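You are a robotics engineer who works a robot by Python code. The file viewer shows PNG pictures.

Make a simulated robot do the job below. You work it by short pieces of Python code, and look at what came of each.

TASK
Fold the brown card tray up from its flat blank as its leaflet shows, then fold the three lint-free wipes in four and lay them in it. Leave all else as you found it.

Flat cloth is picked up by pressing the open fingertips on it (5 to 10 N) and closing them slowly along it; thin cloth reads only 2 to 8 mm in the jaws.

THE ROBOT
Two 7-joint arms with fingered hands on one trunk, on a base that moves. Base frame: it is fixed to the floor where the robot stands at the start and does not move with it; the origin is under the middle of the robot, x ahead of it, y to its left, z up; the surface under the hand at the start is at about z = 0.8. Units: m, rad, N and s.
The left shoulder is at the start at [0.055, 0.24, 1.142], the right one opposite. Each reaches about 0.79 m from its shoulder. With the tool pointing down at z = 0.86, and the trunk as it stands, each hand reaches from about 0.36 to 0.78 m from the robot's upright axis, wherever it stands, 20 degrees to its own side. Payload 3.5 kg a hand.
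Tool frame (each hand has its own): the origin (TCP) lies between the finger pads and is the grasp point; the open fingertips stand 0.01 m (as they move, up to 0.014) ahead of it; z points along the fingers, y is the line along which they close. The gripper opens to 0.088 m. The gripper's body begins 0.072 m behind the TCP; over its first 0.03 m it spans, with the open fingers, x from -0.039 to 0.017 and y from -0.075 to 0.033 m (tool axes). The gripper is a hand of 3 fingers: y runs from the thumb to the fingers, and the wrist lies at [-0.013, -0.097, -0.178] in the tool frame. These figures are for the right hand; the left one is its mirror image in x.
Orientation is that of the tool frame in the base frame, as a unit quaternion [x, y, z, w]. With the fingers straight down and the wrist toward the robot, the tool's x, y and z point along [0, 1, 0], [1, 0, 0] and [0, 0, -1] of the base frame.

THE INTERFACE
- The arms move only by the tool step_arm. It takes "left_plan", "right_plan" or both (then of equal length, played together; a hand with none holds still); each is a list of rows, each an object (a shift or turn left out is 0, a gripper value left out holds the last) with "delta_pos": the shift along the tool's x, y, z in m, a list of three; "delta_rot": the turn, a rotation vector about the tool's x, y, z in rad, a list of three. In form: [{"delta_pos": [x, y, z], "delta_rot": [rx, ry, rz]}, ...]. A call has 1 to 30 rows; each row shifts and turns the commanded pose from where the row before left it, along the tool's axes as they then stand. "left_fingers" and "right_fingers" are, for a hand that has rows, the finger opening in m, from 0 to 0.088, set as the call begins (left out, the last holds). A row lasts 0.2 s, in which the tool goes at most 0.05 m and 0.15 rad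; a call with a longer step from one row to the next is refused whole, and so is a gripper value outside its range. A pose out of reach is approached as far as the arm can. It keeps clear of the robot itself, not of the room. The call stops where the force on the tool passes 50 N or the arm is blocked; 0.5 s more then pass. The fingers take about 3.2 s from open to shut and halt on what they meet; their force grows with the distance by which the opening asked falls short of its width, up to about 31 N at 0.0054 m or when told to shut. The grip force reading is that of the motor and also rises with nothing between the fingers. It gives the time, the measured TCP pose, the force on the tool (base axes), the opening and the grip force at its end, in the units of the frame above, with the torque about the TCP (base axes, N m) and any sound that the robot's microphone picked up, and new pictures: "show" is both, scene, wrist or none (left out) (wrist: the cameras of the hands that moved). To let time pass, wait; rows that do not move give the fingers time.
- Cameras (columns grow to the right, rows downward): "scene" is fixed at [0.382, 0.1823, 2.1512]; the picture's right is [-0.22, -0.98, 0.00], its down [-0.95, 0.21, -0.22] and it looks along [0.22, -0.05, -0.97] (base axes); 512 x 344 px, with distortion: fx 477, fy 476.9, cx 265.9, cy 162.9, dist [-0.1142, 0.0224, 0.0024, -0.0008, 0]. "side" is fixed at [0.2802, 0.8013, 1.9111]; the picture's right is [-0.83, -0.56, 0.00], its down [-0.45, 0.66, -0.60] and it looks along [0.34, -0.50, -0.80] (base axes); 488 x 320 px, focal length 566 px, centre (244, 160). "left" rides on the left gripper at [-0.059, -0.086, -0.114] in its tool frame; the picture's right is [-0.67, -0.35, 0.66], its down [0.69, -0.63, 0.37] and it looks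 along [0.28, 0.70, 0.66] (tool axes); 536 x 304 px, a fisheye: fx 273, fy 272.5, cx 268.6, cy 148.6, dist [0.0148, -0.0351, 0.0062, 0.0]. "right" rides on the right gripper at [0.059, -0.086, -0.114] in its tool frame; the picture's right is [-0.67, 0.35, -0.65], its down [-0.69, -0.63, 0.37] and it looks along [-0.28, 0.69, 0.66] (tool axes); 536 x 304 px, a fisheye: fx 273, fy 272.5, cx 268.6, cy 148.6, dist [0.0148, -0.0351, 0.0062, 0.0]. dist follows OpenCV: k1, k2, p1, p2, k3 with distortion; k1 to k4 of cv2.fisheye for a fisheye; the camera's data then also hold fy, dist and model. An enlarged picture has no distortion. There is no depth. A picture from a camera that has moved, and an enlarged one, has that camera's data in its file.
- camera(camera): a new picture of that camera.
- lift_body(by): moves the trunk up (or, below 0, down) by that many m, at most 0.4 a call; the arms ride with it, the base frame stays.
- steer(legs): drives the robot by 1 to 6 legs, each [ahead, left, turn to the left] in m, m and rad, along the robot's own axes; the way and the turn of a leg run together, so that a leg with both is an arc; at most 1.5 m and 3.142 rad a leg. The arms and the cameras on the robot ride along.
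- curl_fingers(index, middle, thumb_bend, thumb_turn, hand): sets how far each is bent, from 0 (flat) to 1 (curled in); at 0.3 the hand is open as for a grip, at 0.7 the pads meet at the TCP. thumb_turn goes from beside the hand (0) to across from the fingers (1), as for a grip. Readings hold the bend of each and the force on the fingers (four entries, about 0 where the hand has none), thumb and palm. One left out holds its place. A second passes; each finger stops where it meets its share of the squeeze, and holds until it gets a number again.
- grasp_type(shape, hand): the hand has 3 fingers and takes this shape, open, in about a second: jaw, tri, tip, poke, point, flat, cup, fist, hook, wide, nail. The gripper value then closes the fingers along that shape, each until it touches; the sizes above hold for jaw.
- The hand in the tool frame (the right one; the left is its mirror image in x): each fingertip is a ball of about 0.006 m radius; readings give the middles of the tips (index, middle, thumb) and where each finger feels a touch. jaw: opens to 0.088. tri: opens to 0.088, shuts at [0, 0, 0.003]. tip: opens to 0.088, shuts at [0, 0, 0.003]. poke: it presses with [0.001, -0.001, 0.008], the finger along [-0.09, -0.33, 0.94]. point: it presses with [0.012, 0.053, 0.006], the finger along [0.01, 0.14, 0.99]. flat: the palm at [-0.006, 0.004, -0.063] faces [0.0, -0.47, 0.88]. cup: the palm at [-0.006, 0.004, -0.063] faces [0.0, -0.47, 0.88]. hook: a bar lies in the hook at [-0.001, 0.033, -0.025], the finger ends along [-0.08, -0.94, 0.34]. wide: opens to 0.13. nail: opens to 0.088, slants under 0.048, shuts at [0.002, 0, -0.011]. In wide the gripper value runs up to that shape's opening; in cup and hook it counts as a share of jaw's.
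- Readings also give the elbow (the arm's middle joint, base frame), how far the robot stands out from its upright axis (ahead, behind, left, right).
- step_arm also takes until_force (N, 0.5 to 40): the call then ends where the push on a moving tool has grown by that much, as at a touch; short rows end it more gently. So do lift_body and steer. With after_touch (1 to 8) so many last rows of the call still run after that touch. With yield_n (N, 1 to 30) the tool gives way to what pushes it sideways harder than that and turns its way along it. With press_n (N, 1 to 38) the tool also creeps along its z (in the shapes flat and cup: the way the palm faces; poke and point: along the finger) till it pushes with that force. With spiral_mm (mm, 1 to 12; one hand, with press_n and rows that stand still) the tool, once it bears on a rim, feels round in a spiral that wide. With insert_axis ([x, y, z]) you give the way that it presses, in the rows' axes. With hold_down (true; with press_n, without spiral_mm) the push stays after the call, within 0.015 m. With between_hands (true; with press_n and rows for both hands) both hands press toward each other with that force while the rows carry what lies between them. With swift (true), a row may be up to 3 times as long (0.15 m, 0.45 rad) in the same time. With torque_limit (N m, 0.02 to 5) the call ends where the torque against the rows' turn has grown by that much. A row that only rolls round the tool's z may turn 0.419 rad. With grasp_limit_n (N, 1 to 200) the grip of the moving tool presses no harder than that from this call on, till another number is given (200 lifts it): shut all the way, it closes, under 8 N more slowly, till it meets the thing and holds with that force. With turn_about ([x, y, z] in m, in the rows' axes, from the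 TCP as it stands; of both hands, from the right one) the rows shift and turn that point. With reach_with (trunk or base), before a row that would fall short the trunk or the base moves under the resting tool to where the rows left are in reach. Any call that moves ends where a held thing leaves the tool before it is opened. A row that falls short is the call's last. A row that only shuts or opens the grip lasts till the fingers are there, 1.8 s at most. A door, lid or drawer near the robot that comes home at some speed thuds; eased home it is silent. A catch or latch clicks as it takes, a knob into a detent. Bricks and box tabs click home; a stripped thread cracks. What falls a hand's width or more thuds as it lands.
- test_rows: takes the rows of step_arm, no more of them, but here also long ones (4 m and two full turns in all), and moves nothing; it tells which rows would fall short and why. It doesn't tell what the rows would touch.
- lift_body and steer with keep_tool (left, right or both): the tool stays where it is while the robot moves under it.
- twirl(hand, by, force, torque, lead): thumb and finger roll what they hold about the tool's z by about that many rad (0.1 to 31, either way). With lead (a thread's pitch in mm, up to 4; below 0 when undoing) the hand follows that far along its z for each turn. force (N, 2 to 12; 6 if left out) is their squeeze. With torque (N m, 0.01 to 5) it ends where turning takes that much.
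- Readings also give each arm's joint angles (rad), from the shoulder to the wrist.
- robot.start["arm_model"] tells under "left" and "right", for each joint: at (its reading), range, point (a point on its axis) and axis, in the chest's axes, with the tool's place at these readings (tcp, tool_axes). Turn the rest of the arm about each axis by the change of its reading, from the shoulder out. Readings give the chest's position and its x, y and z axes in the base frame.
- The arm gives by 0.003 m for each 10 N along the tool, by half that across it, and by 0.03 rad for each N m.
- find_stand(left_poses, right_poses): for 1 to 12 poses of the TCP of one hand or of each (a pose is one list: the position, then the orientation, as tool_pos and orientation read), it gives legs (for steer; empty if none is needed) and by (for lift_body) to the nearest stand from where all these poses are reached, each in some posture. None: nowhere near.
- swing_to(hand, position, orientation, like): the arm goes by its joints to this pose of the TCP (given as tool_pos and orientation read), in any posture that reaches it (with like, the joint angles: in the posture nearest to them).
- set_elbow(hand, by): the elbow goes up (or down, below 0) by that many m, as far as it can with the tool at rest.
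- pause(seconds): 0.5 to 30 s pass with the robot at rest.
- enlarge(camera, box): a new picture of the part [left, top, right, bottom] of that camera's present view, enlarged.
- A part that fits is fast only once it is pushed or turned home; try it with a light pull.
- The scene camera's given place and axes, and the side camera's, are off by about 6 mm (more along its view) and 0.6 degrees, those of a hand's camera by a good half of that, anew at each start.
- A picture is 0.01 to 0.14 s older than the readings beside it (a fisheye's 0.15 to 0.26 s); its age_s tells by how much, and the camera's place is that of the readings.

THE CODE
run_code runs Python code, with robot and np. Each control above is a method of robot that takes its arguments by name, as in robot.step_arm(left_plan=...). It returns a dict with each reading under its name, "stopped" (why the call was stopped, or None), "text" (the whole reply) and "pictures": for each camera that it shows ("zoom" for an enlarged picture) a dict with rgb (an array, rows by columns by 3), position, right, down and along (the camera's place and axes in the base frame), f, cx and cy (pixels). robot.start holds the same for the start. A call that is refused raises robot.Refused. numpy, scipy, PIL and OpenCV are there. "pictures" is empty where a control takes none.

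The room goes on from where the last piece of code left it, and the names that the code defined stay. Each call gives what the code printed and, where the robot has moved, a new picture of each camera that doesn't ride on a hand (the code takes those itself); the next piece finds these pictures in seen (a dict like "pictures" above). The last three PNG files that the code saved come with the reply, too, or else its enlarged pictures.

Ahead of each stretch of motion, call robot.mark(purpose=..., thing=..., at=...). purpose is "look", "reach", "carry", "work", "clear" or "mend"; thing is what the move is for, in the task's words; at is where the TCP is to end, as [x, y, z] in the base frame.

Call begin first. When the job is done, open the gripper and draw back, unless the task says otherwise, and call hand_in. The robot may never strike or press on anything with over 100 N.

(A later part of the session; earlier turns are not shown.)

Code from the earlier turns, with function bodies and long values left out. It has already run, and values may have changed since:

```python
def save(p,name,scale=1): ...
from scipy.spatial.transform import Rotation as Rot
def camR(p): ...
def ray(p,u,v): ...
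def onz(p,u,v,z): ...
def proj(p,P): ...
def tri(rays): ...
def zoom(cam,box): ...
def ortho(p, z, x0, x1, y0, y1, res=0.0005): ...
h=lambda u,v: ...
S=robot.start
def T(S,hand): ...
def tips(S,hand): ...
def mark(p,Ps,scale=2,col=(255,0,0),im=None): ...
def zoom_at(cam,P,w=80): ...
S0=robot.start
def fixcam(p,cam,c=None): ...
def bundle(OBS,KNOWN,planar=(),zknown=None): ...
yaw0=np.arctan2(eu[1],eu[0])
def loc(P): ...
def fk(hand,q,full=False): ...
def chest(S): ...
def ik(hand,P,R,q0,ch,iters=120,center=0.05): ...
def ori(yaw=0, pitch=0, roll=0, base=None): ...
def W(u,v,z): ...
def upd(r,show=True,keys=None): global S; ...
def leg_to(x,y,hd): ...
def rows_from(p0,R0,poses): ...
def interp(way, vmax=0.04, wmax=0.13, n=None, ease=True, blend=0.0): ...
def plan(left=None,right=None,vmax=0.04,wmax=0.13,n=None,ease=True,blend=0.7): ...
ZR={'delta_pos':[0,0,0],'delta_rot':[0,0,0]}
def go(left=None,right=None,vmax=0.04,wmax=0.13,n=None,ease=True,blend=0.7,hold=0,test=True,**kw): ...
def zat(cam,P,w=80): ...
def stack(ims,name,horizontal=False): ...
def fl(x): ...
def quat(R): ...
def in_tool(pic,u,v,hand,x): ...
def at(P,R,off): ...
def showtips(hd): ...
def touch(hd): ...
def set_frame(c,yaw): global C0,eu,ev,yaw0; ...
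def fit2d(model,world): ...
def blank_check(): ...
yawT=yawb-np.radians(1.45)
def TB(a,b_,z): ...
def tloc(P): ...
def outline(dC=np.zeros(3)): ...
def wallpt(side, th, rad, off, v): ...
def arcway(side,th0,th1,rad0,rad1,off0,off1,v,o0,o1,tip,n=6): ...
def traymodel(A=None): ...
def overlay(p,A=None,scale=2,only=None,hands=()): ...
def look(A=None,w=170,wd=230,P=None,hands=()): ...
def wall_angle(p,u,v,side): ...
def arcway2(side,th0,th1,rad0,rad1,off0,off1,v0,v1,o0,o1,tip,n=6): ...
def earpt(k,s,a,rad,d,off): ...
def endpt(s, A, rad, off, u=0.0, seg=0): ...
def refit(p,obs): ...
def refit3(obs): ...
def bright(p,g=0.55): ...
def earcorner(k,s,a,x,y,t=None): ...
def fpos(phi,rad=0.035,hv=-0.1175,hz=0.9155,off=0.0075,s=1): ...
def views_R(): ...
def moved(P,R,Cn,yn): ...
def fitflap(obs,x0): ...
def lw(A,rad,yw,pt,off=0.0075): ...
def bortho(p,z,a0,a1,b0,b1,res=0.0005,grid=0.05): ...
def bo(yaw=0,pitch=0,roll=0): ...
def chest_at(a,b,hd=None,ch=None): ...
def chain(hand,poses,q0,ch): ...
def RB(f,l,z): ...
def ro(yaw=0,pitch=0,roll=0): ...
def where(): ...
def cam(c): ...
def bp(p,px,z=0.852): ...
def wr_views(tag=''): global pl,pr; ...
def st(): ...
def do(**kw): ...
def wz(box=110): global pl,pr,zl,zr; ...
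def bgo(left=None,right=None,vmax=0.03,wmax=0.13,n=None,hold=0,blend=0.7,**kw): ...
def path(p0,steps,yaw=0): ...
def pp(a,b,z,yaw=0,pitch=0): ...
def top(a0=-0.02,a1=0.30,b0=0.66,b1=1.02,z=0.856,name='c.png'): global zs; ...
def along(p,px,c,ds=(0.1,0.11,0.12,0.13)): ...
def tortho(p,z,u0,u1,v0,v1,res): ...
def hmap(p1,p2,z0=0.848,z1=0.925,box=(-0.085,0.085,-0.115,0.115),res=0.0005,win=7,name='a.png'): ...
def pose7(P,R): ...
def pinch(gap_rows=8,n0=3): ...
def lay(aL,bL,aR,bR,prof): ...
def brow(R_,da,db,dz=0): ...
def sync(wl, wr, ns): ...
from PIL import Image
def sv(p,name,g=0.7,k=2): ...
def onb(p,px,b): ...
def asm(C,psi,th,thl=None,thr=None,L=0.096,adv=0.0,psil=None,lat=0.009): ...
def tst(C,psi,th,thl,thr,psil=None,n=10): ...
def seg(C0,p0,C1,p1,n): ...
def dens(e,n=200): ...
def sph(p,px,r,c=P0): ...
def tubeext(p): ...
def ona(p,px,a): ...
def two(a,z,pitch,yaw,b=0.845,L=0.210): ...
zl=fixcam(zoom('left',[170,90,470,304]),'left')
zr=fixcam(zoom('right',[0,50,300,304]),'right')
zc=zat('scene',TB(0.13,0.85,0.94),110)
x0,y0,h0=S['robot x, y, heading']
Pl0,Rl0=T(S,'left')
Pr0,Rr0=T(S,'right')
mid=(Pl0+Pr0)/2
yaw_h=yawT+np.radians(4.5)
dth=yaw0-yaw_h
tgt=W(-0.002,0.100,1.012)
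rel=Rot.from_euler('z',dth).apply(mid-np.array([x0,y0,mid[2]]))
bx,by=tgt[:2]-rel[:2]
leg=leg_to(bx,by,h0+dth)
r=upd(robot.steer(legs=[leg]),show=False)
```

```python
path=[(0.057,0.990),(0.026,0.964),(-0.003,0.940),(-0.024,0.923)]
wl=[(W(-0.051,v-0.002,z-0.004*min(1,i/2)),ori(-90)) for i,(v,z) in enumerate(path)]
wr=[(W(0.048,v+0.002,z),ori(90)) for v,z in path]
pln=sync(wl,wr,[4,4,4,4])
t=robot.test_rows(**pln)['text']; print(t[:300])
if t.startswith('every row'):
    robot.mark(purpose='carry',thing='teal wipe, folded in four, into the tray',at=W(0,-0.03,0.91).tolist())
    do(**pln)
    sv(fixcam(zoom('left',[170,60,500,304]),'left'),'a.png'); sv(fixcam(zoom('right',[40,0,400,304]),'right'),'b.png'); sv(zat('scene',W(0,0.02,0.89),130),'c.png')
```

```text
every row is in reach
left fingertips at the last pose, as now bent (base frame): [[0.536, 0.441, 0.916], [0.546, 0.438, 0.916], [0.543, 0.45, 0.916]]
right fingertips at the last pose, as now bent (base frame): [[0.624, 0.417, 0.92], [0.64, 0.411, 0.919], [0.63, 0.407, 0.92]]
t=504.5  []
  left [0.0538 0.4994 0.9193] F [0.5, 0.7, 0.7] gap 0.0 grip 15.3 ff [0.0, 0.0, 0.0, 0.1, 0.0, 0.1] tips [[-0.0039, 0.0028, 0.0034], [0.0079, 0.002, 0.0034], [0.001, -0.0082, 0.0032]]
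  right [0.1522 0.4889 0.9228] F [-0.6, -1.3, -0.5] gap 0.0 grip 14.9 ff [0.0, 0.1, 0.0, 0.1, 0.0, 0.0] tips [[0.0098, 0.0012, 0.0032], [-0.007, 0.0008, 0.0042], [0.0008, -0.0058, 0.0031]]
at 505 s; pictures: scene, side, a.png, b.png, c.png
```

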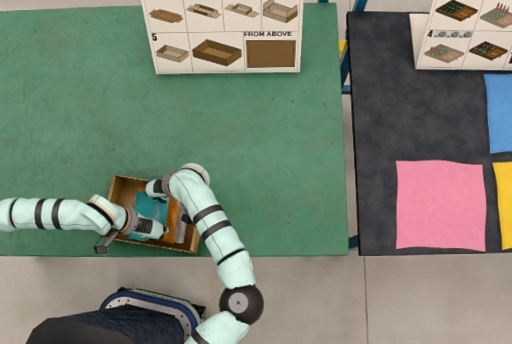

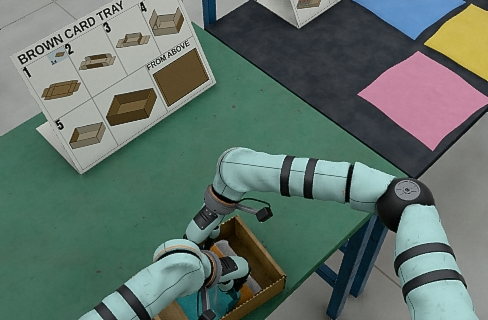

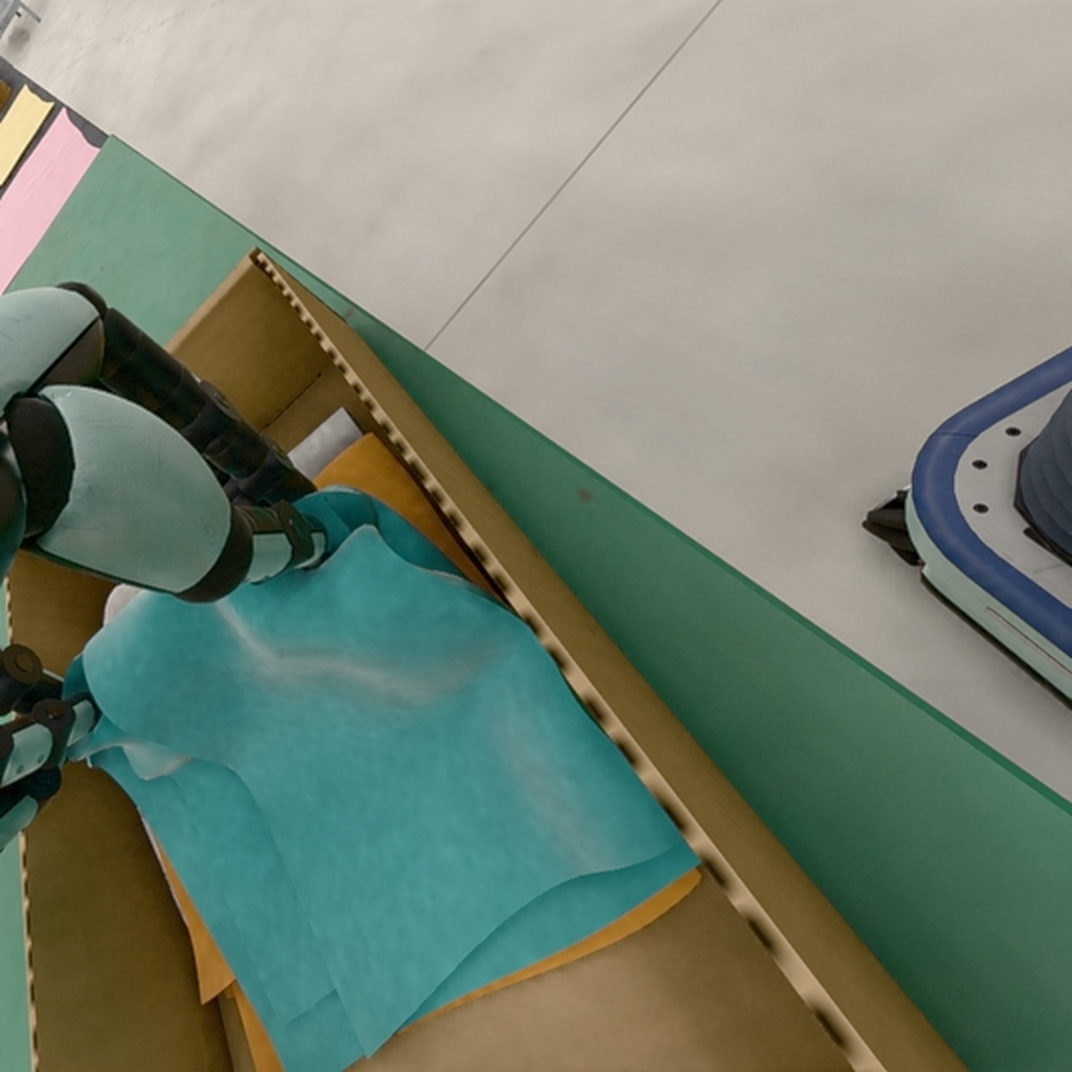

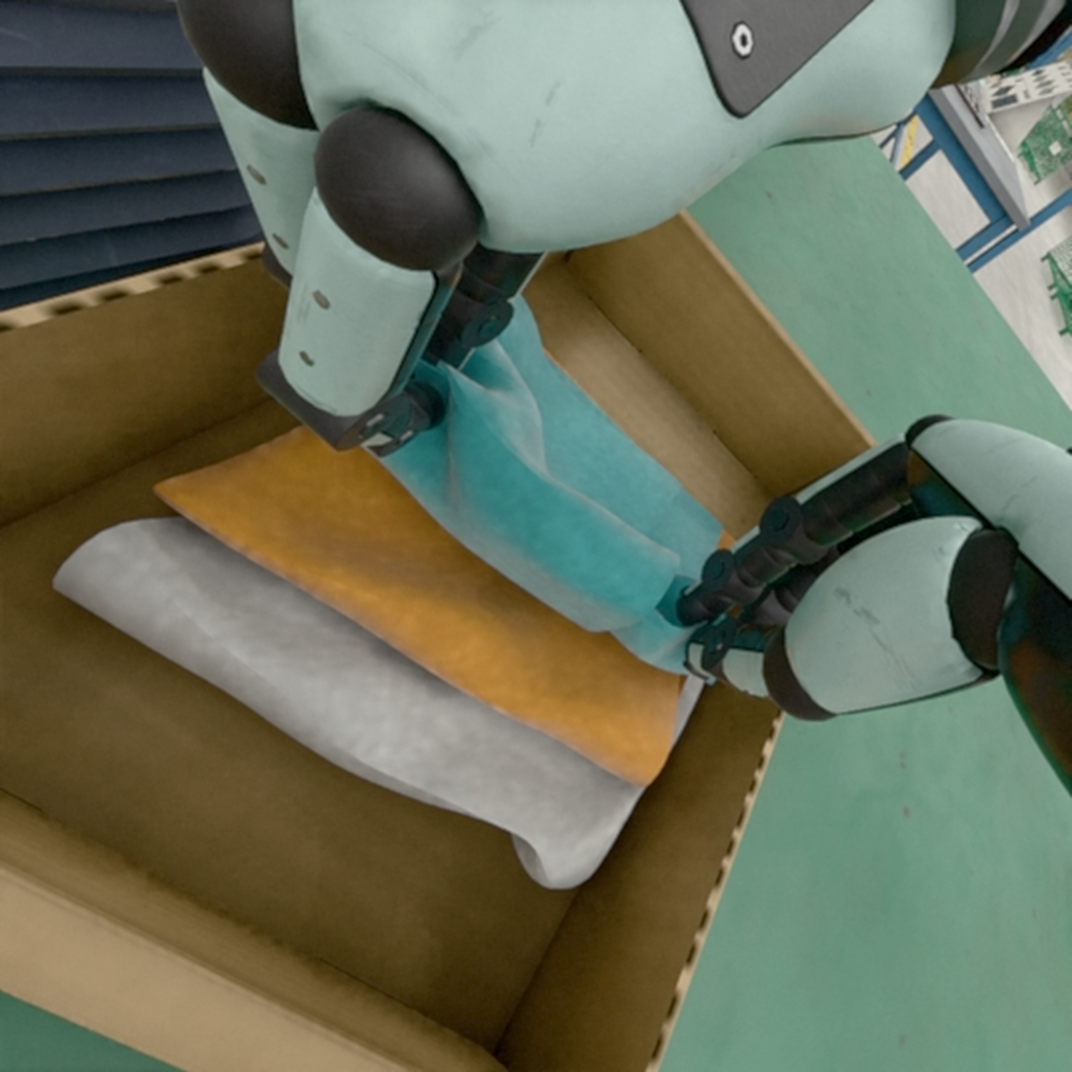

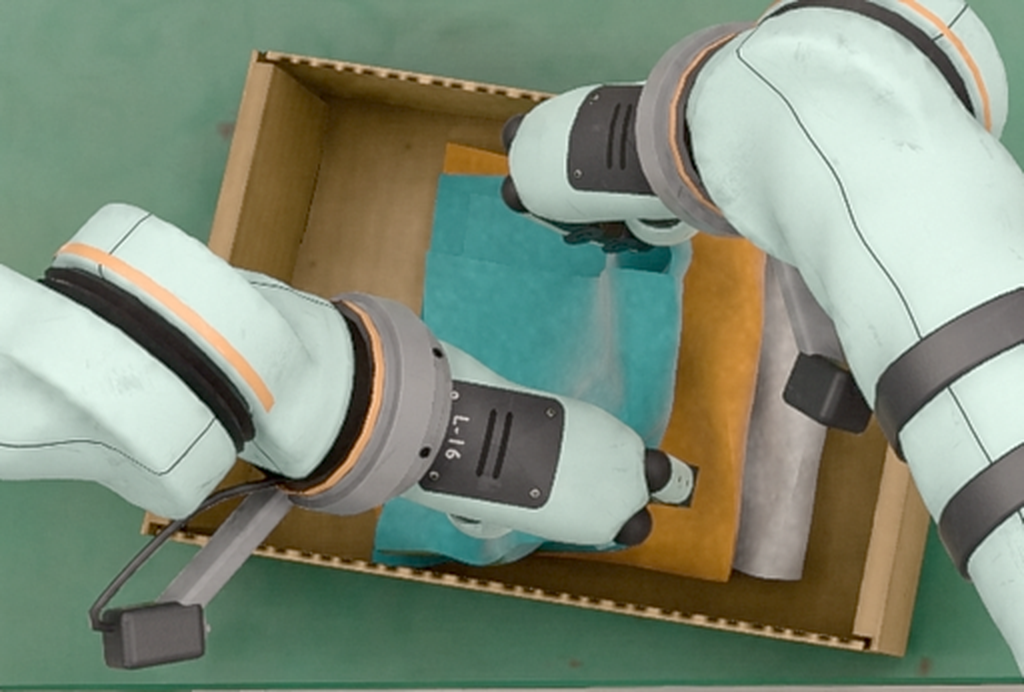

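```python
wl=[(W(-0.0485,-0.039,0.904),ori(-90)),(W(-0.0475,-0.050,0.893),ori(-90))]
wr=[(W(0.0505,-0.035,0.913),ori(90)),(W(0.051,-0.044,0.909),ori(90))]
pln=sync(wl,wr,[3,3])
t=robot.test_rows(**pln)['text']; print(t[:100])
if t.startswith('every row'):
    do(**pln)
    sv(fixcam(zoom('left',[170,60,500,304]),'left'),'a.png'); sv(fixcam(zoom('right',[40,0,400,304]),'right'),'b.png'); sv(zat('scene',W(0,0.02,0.89),130),'c.png')
```

```text
every row is in reach
left fingertips at the last pose, as now bent (base frame): [[0.53, 0.417, 0.8
t=506.0  []
  left [0.0537 0.4737 0.893 ] F [-0.3, 0.0, 0.5] gap 0.0 grip 15.0 ff [0.0, 0.1, 0.0, 0.1, 0.0, 0.0] tips [[-0.0039, 0.0028, 0.0034], [0.0079, 0.002, 0.0034], [0.001, -0.0082, 0.0032]]
  right [0.1518 0.4664 0.9094] F [-1.1, 0.3, -2.1] gap 0.0 grip 14.9 ff [0.0, 0.0, 0.0, 0.0, 0.0, 0.0] tips [[0.0098, 0.0012, 0.0032], [-0.007, 0.0008, 0.0042], [0.0008, -0.0058, 0.0031]]
at 506 s; pictures: scene, side, a.png, b.png, c.png
```

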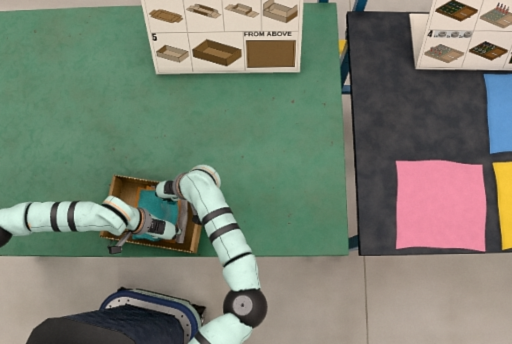

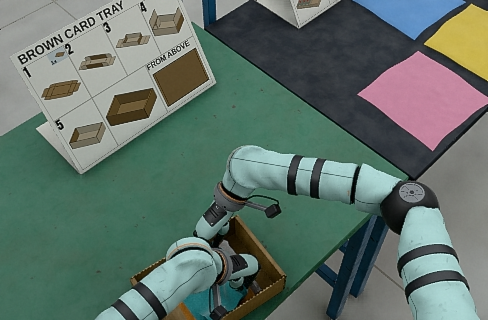

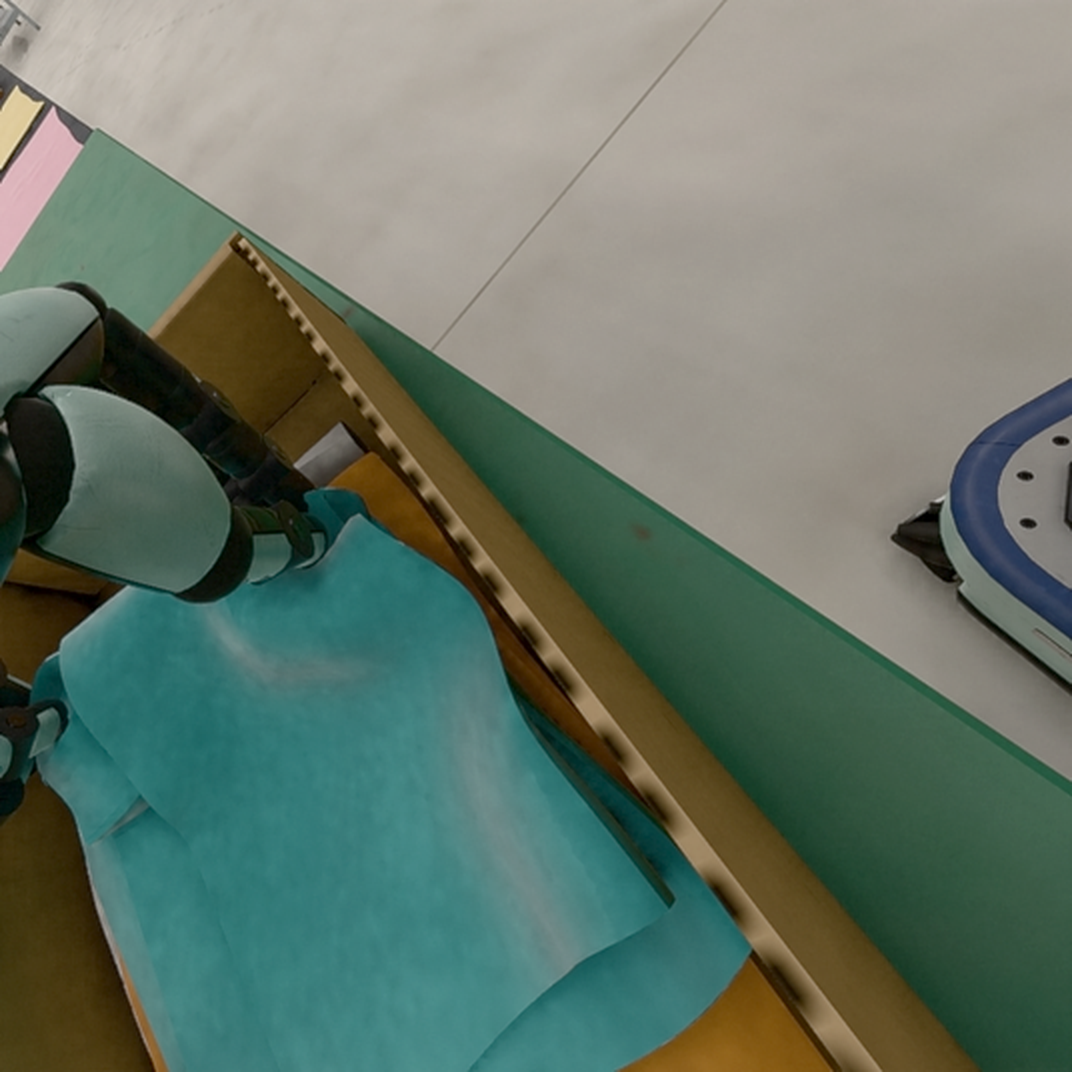

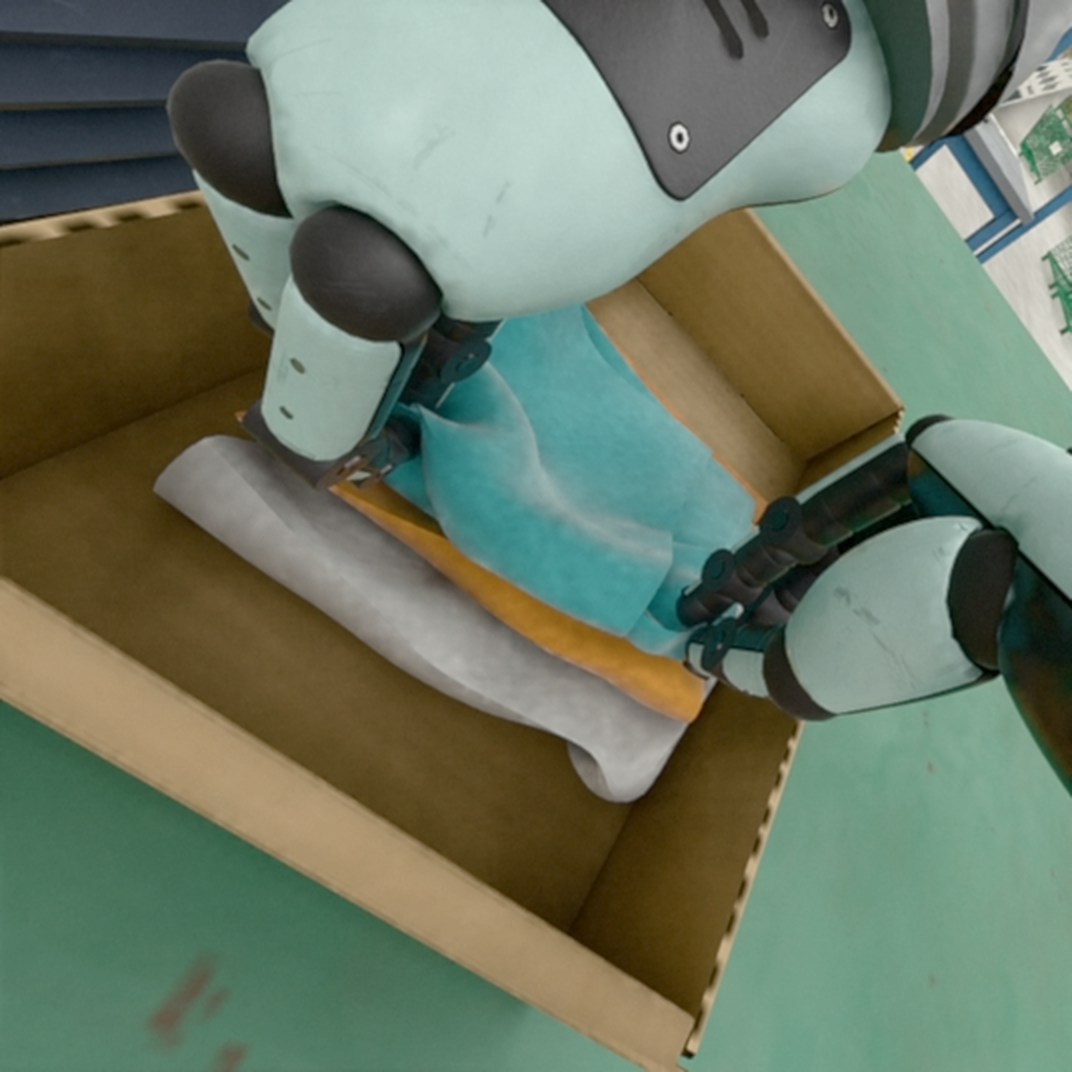

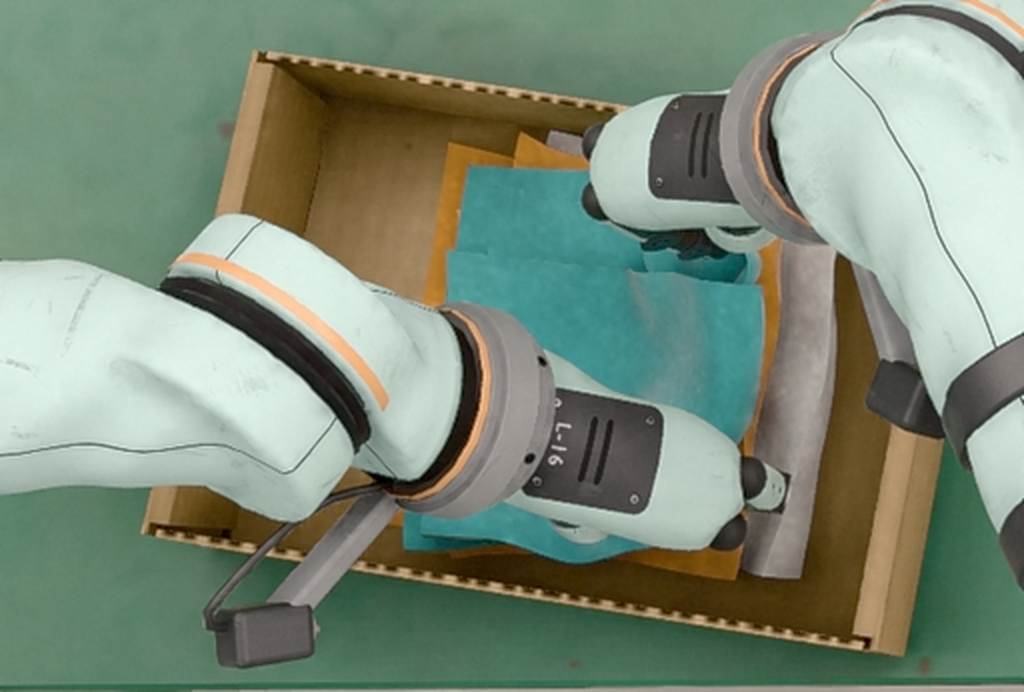

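```python
robot.mark(purpose='clear',thing='teal wipe in the tray',at=W(-0.04,0.19,1.02).tolist())
do(left_plan=[ZR]*4,right_plan=[ZR]*4,left_fingers=0.028,right_fingers=0.028)
wl=[(W(-0.0475,-0.052,0.935),ori(-90)),(W(-0.05,-0.035,0.985),ori(-88)),(W(-0.05,0.19,1.02),ori(-55,10))]
wr=[(W(0.051,-0.046,0.950),ori(90)),(W(0.051,-0.060,0.995),ori(88)),(W(-0.01,-0.19,1.02),ori(55,10))]
pln=sync(wl,wr,[4,3,8])
t=robot.test_rows(**pln)['text']; print(t[:200])
if t.startswith('every row'):
    do(**pln)
    wr_views(); sv(zat('scene',W(0,0.0,0.89),130),'c.png')
```

```text
t=507.8  []
  left [0.0538 0.474  0.8931] F [-0.5, 0.1, 0.3] gap 0.0277 grip 0.0 ff [0.1, 0.0, 0.0, 0.0, 0.1, 0.0] tips [[-0.0053, 0.0195, 0.0025], [0.0088, 0.0198, 0.0029], [0.0002, -0.0211, 0.0026]]
  right [0.1518 0.4667 0.9094] F [-0.9, 0.2, -1.9] gap 0.027 grip 0.2 ff [0.0, 0.0, 0.0, 0.0, 0.1, 0.0] tips [[0.0053, 0.0199, 0.0039], [-0.0084, 0.0198, 0.0028], [-0.0001, -0.0214, 0.0021]]
every row is in reach
left fingertips at the last pose, as now bent (base frame): [[0.614, 0.625, 1.02], [0.628, 0.628, 1.02], [0.609, 0.665, 1.013]]
right fingertips at the last pose, as now bent (ba
t=511.3  []
  left [0.0835 0.7138 1.0197] F [1.7, 0.6, -0.6] gap 0.0277 grip 0.2 ff [0.0, 0.0, 0.0, 0.1, 0.0, 0.0] tips [[-0.0053, 0.0195, 0.0025], [0.0088, 0.0198, 0.0029], [0.0002, -0.0211, 0.0026]]
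  right [0.0697 0.3309 1.0205] F [-0.3, 0.3, -1.5] gap 0.027 grip 0.1 ff [0.0, 0.0, 0.0, 0.0, 0.1, 0.1] tips [[0.0053, 0.0199, 0.0039], [-0.0084, 0.0198, 0.0028], [-0.0001, -0.0214, 0.0021]]
at 511 s; pictures: scene, side, a.png, b.png, c.png
```

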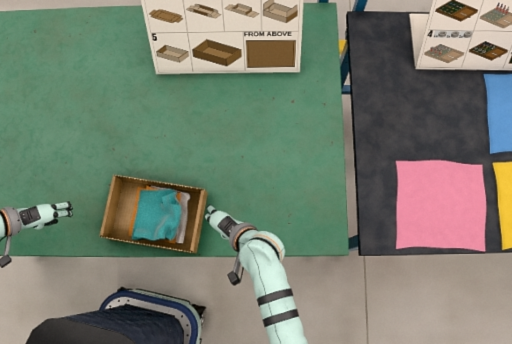

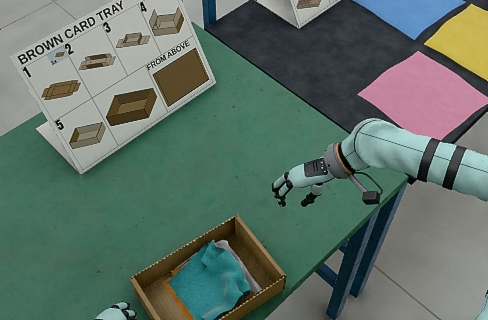

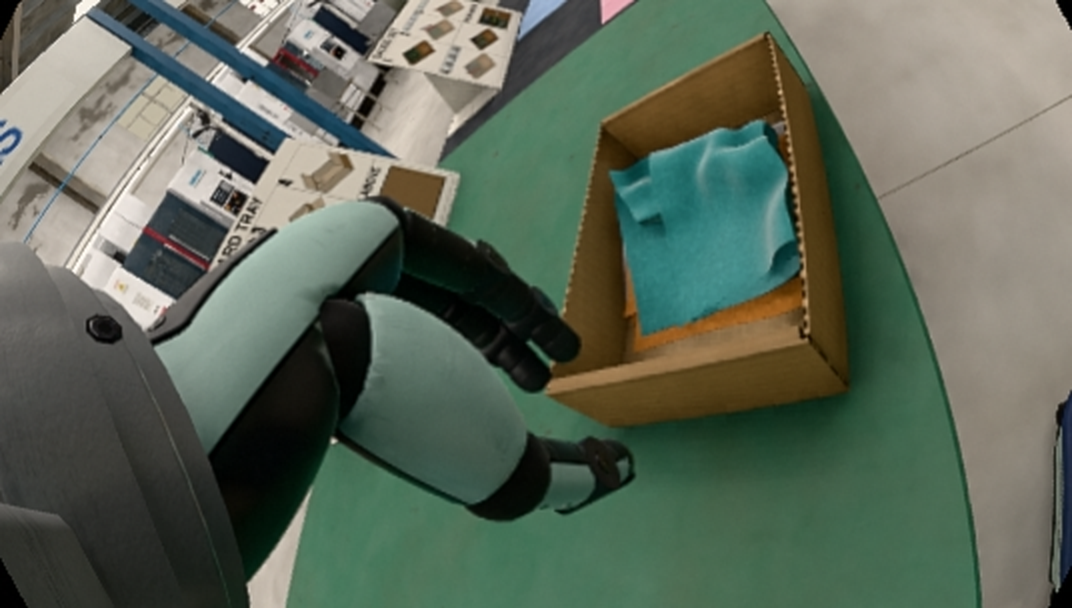

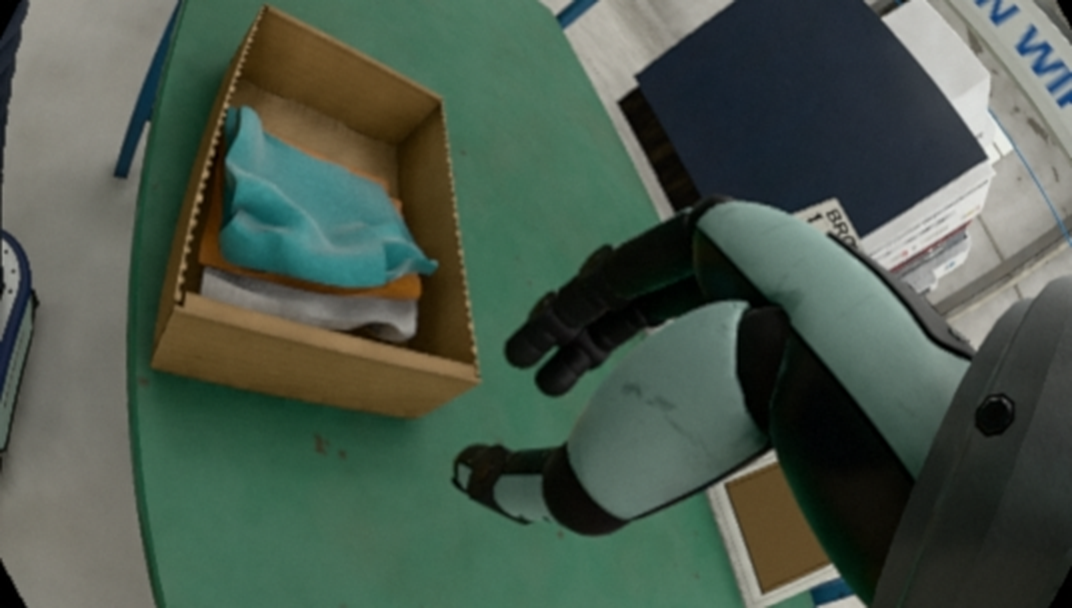

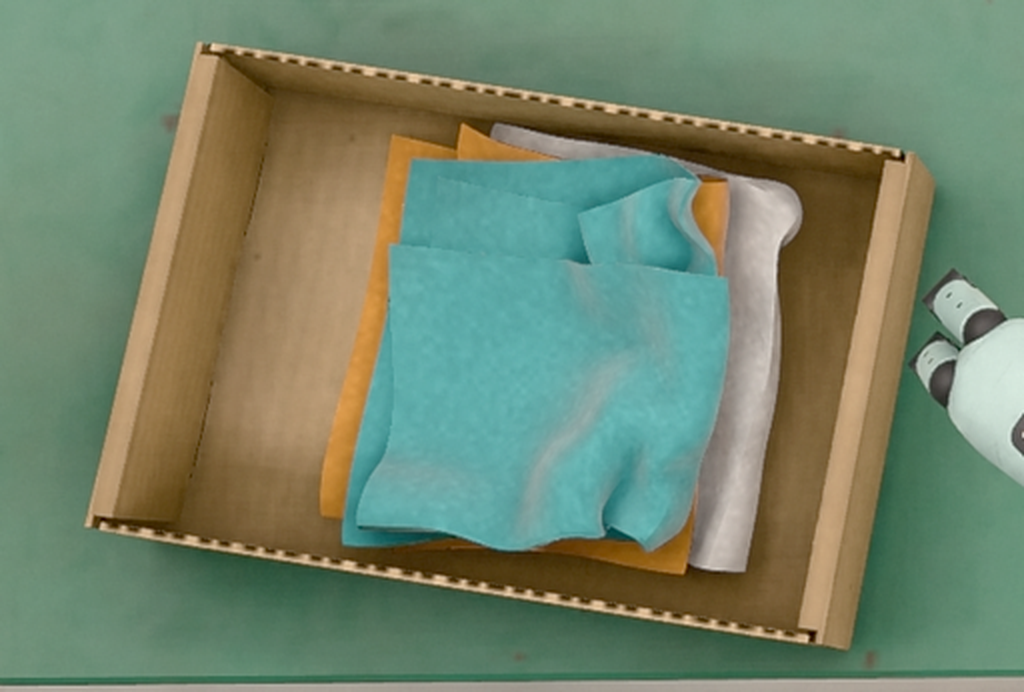

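```python
zl=fixcam(zoom('left',[290,45,420,180]),'left'); zr=fixcam(zoom('right',[90,40,240,185]),'right'); zsd=zat('side',W(0,0,0.88),120); zc=zat('scene',W(0,0,0.885),85)
sv(zl,'a.png',g=0.8); sv(zr,'b.png',g=0.8); sv(zc,'c.png',g=0.9)
```

```text
at 511 s; pictures: a.png, b.png, c.png
```

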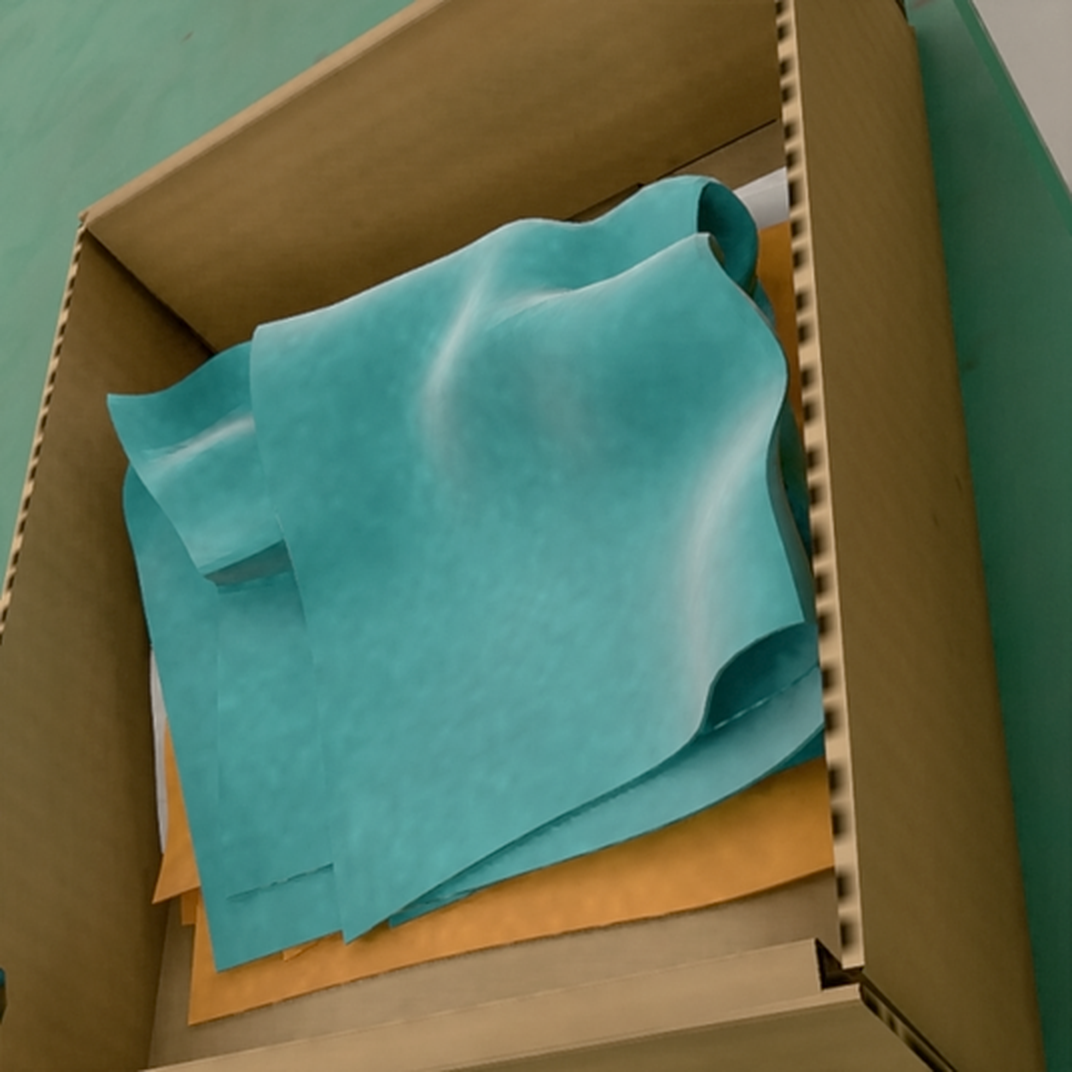

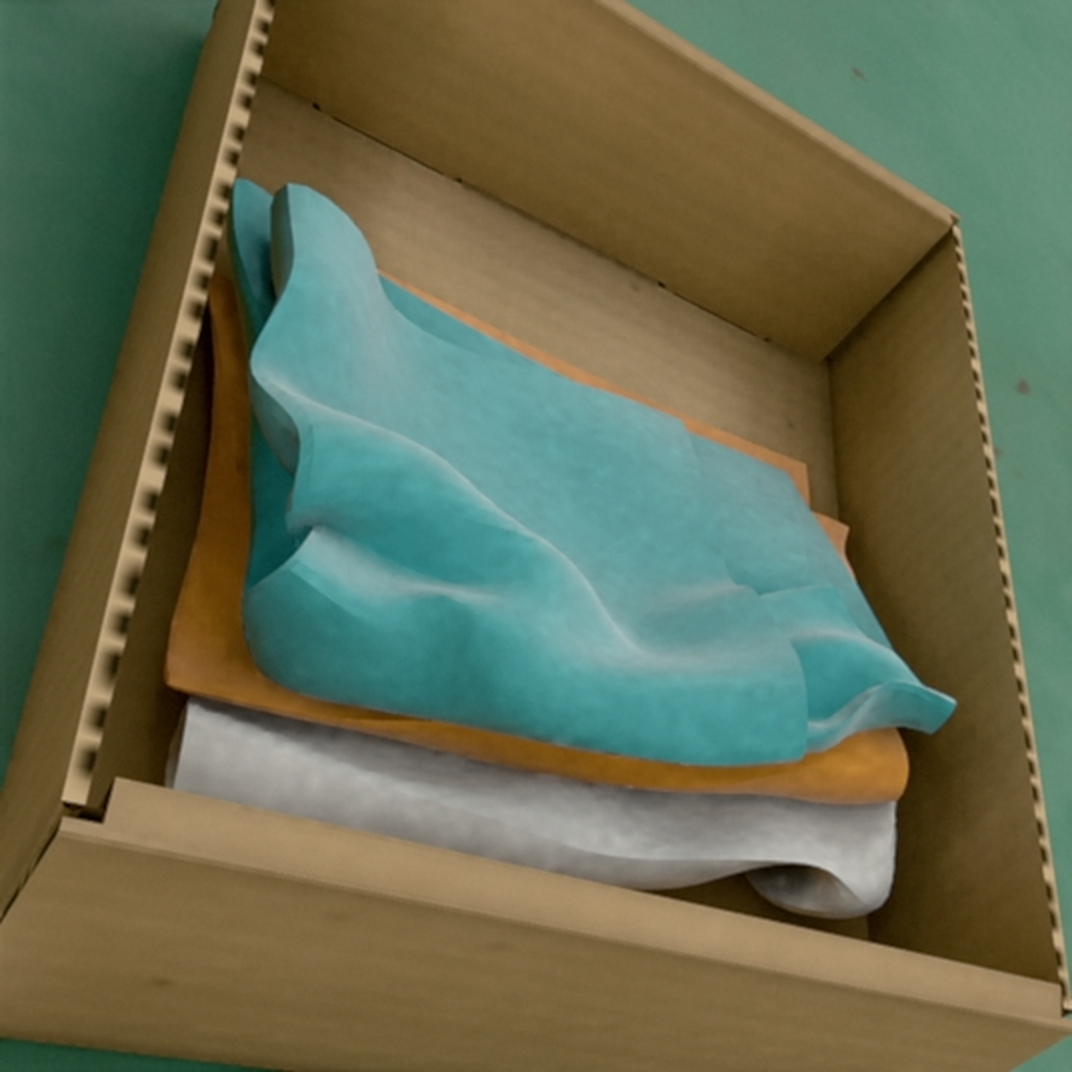

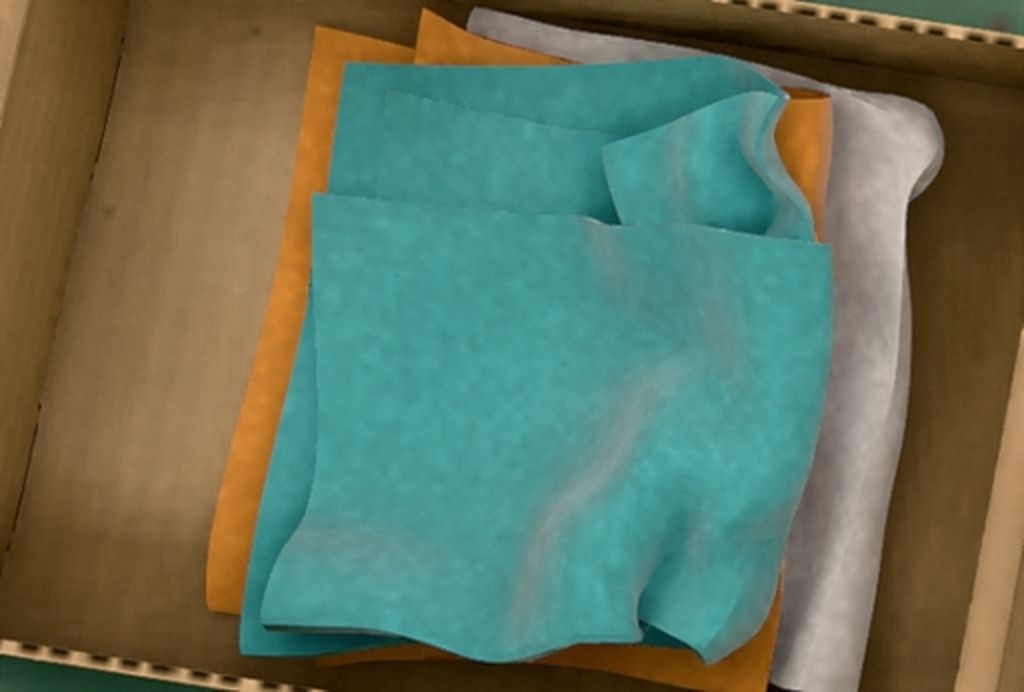

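```python
def t3(name,*obs):
    P,e=tri([ray(p,*h(*px)) for p,px in obs]); print(name,loc(P).round(3),np.round(e,4))
t3('far nose tip',(zl,(108,395)),(zr,(955,705)),(zc,(783,94)))
t3('near bump 1',(zl,(700,236)),(zr,(288,522)),(zc,(640,638)))
t3('near bump 2',(zl,(707,180)),(zr,(305,535)),(zc,(708,662)))
t3('top corner',(zl,(345,942)),(zc,(313,194)))
t3('2nd corner',(zl,(228,900)),(zc,(386,94)))
t3('3rd corner',(zl,(217,970)),(zc,(346,65)))
t3('crease end top',(zl,(802,622)),(zr,(290,183)),(zc,(264,626)))
t3('rim corner far-left',(zl,(82,215)),(zr,(1071,1015)))
Z,Q=hmap(zc,zsd,z1=0.94,name='a.png'); print(np.percentile(Z[Q>0.7],[50,90,99,99.8]))
sv(zsd,'b.png',g=0.8); sv(zat('scene',TB(0.35,0.3,0.86),420),'c.png',g=1)
```

```text
far nose tip [ 0.063 -0.052  0.914] [0.0011 0.0007 0.0016]
near bump 1 [-0.059 -0.04   0.892] [0.0019 0.0016 0.0009]
near bump 2 [-0.06  -0.052  0.897] [0.0023 0.0038 0.0046]
top corner [0.032 0.064 0.855] [0.0004 0.0004]
2nd corner [0.057 0.051 0.861] [0.0009 0.0009]
3rd corner [0.063 0.063 0.855] [0.0006 0.0006]
crease end top [-0.068  0.047  0.887] [0.0008 0.0013 0.0014]
rim corner far-left [ 0.083 -0.122  0.915] [0.0005 0.0005]
[0.8705 0.9005 0.9185 0.92  ]
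at 511 s; pictures: a.png, b.png, c.png
```

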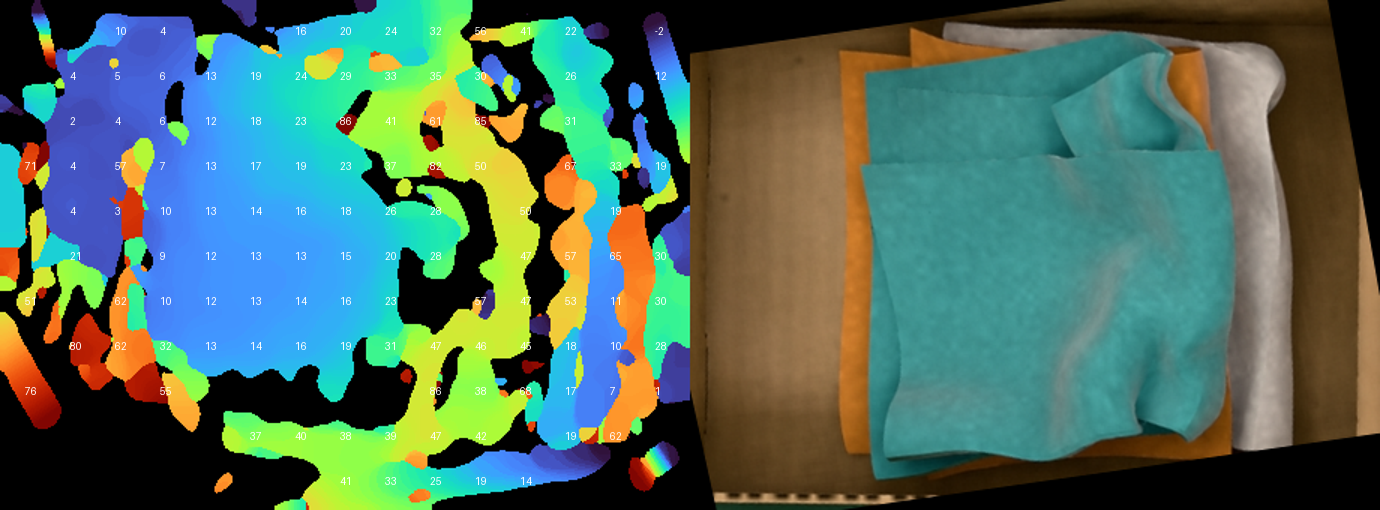

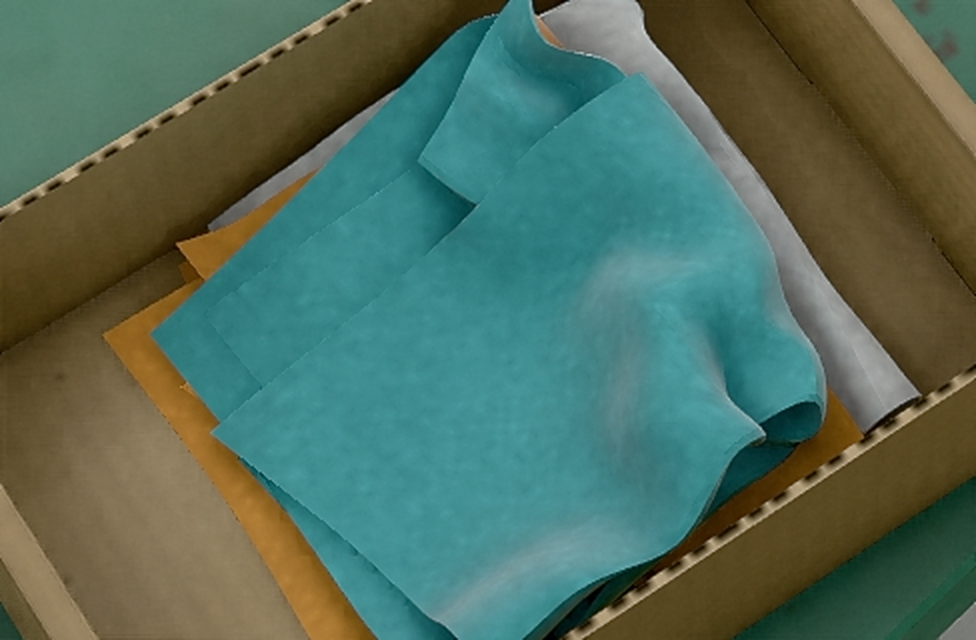

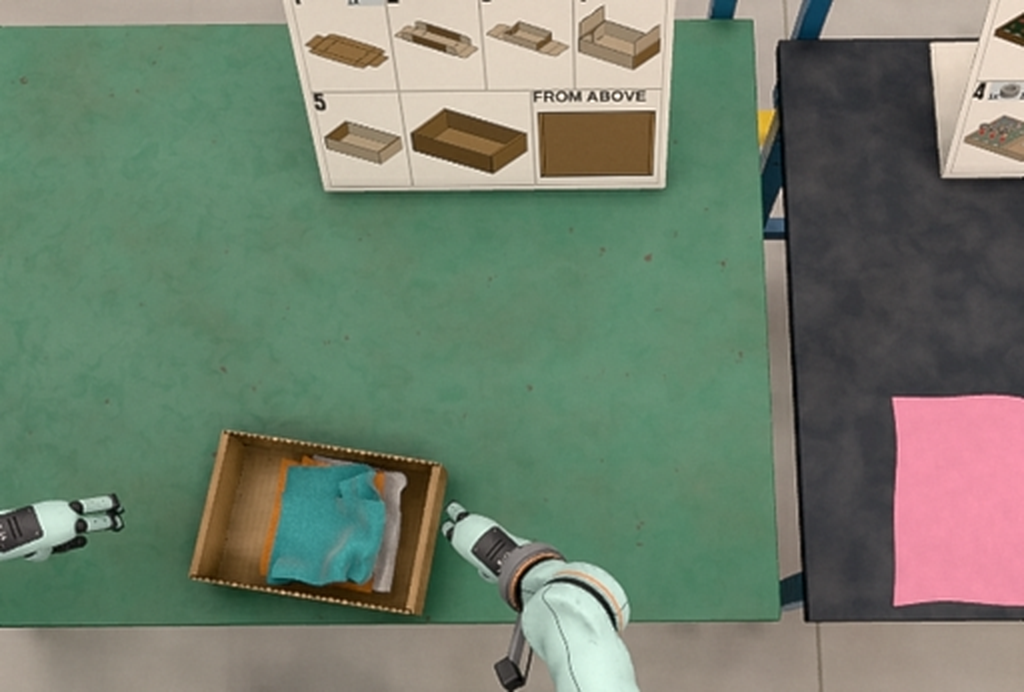

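```python
print([np.round(Rot.from_euler('z',-S['robot x, y, heading'][2]).apply(T(S,hd)[0]-np.r_[S['robot x, y, heading'][:2],0]),3) for hd in ('left','right')])
robot.mark(purpose='clear',thing='tray with the three wipes',at=RB(0.40,0.20,1.07).tolist())
bgo(left=[(RB(0.40,0.20,1.07),ro(-30,12))],right=[(RB(0.42,-0.32,1.07),ro(35,12))],n=9,hold=2,left_fingers=0.088,right_fingers=0.088)
sv(zat('scene',W(0,0,0.885),140),'a.png',g=0.9); sv(zat('side',W(0,0,0.885),190),'b.png',g=0.8)
I=Image.fromarray(np.hstack([S0['pictures']['scene']['rgb'],robot.camera(camera='scene')['pictures']['scene']['rgb']]).astype(np.uint8)); I.resize((I.width*3//2,I.height*3//2),Image.LANCZOS).save('c.png')
```

```text
[array([0.437, 0.095, 1.02 ]), array([ 0.507, -0.282,  1.02 ])]
t=514.3  []
  left [0.0717 0.8239 1.0705] F [-0.5, -0.1, -0.2] gap 0.0828 grip 0.0 ff [0.1, 0.0, 0.0, 0.0, 0.1, 0.1] tips [[-0.0056, 0.0488, 0.0022], [0.0084, 0.0499, 0.0041], [-0.0001, -0.05, 0.0005]]
  right [-0.0225  0.3131  1.0704] F [-1.0, -0.8, -1.2] gap 0.083 grip 0.0 ff [0.1, 0.1, 0.0, 0.0, 0.1, 0.1] tips [[0.0054, 0.0488, 0.0013], [-0.0089, 0.05, 0.0041], [-0.0005, -0.0495, 0.0011]]
at 514 s; pictures: scene, side, a.png, b.png, c.png
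```

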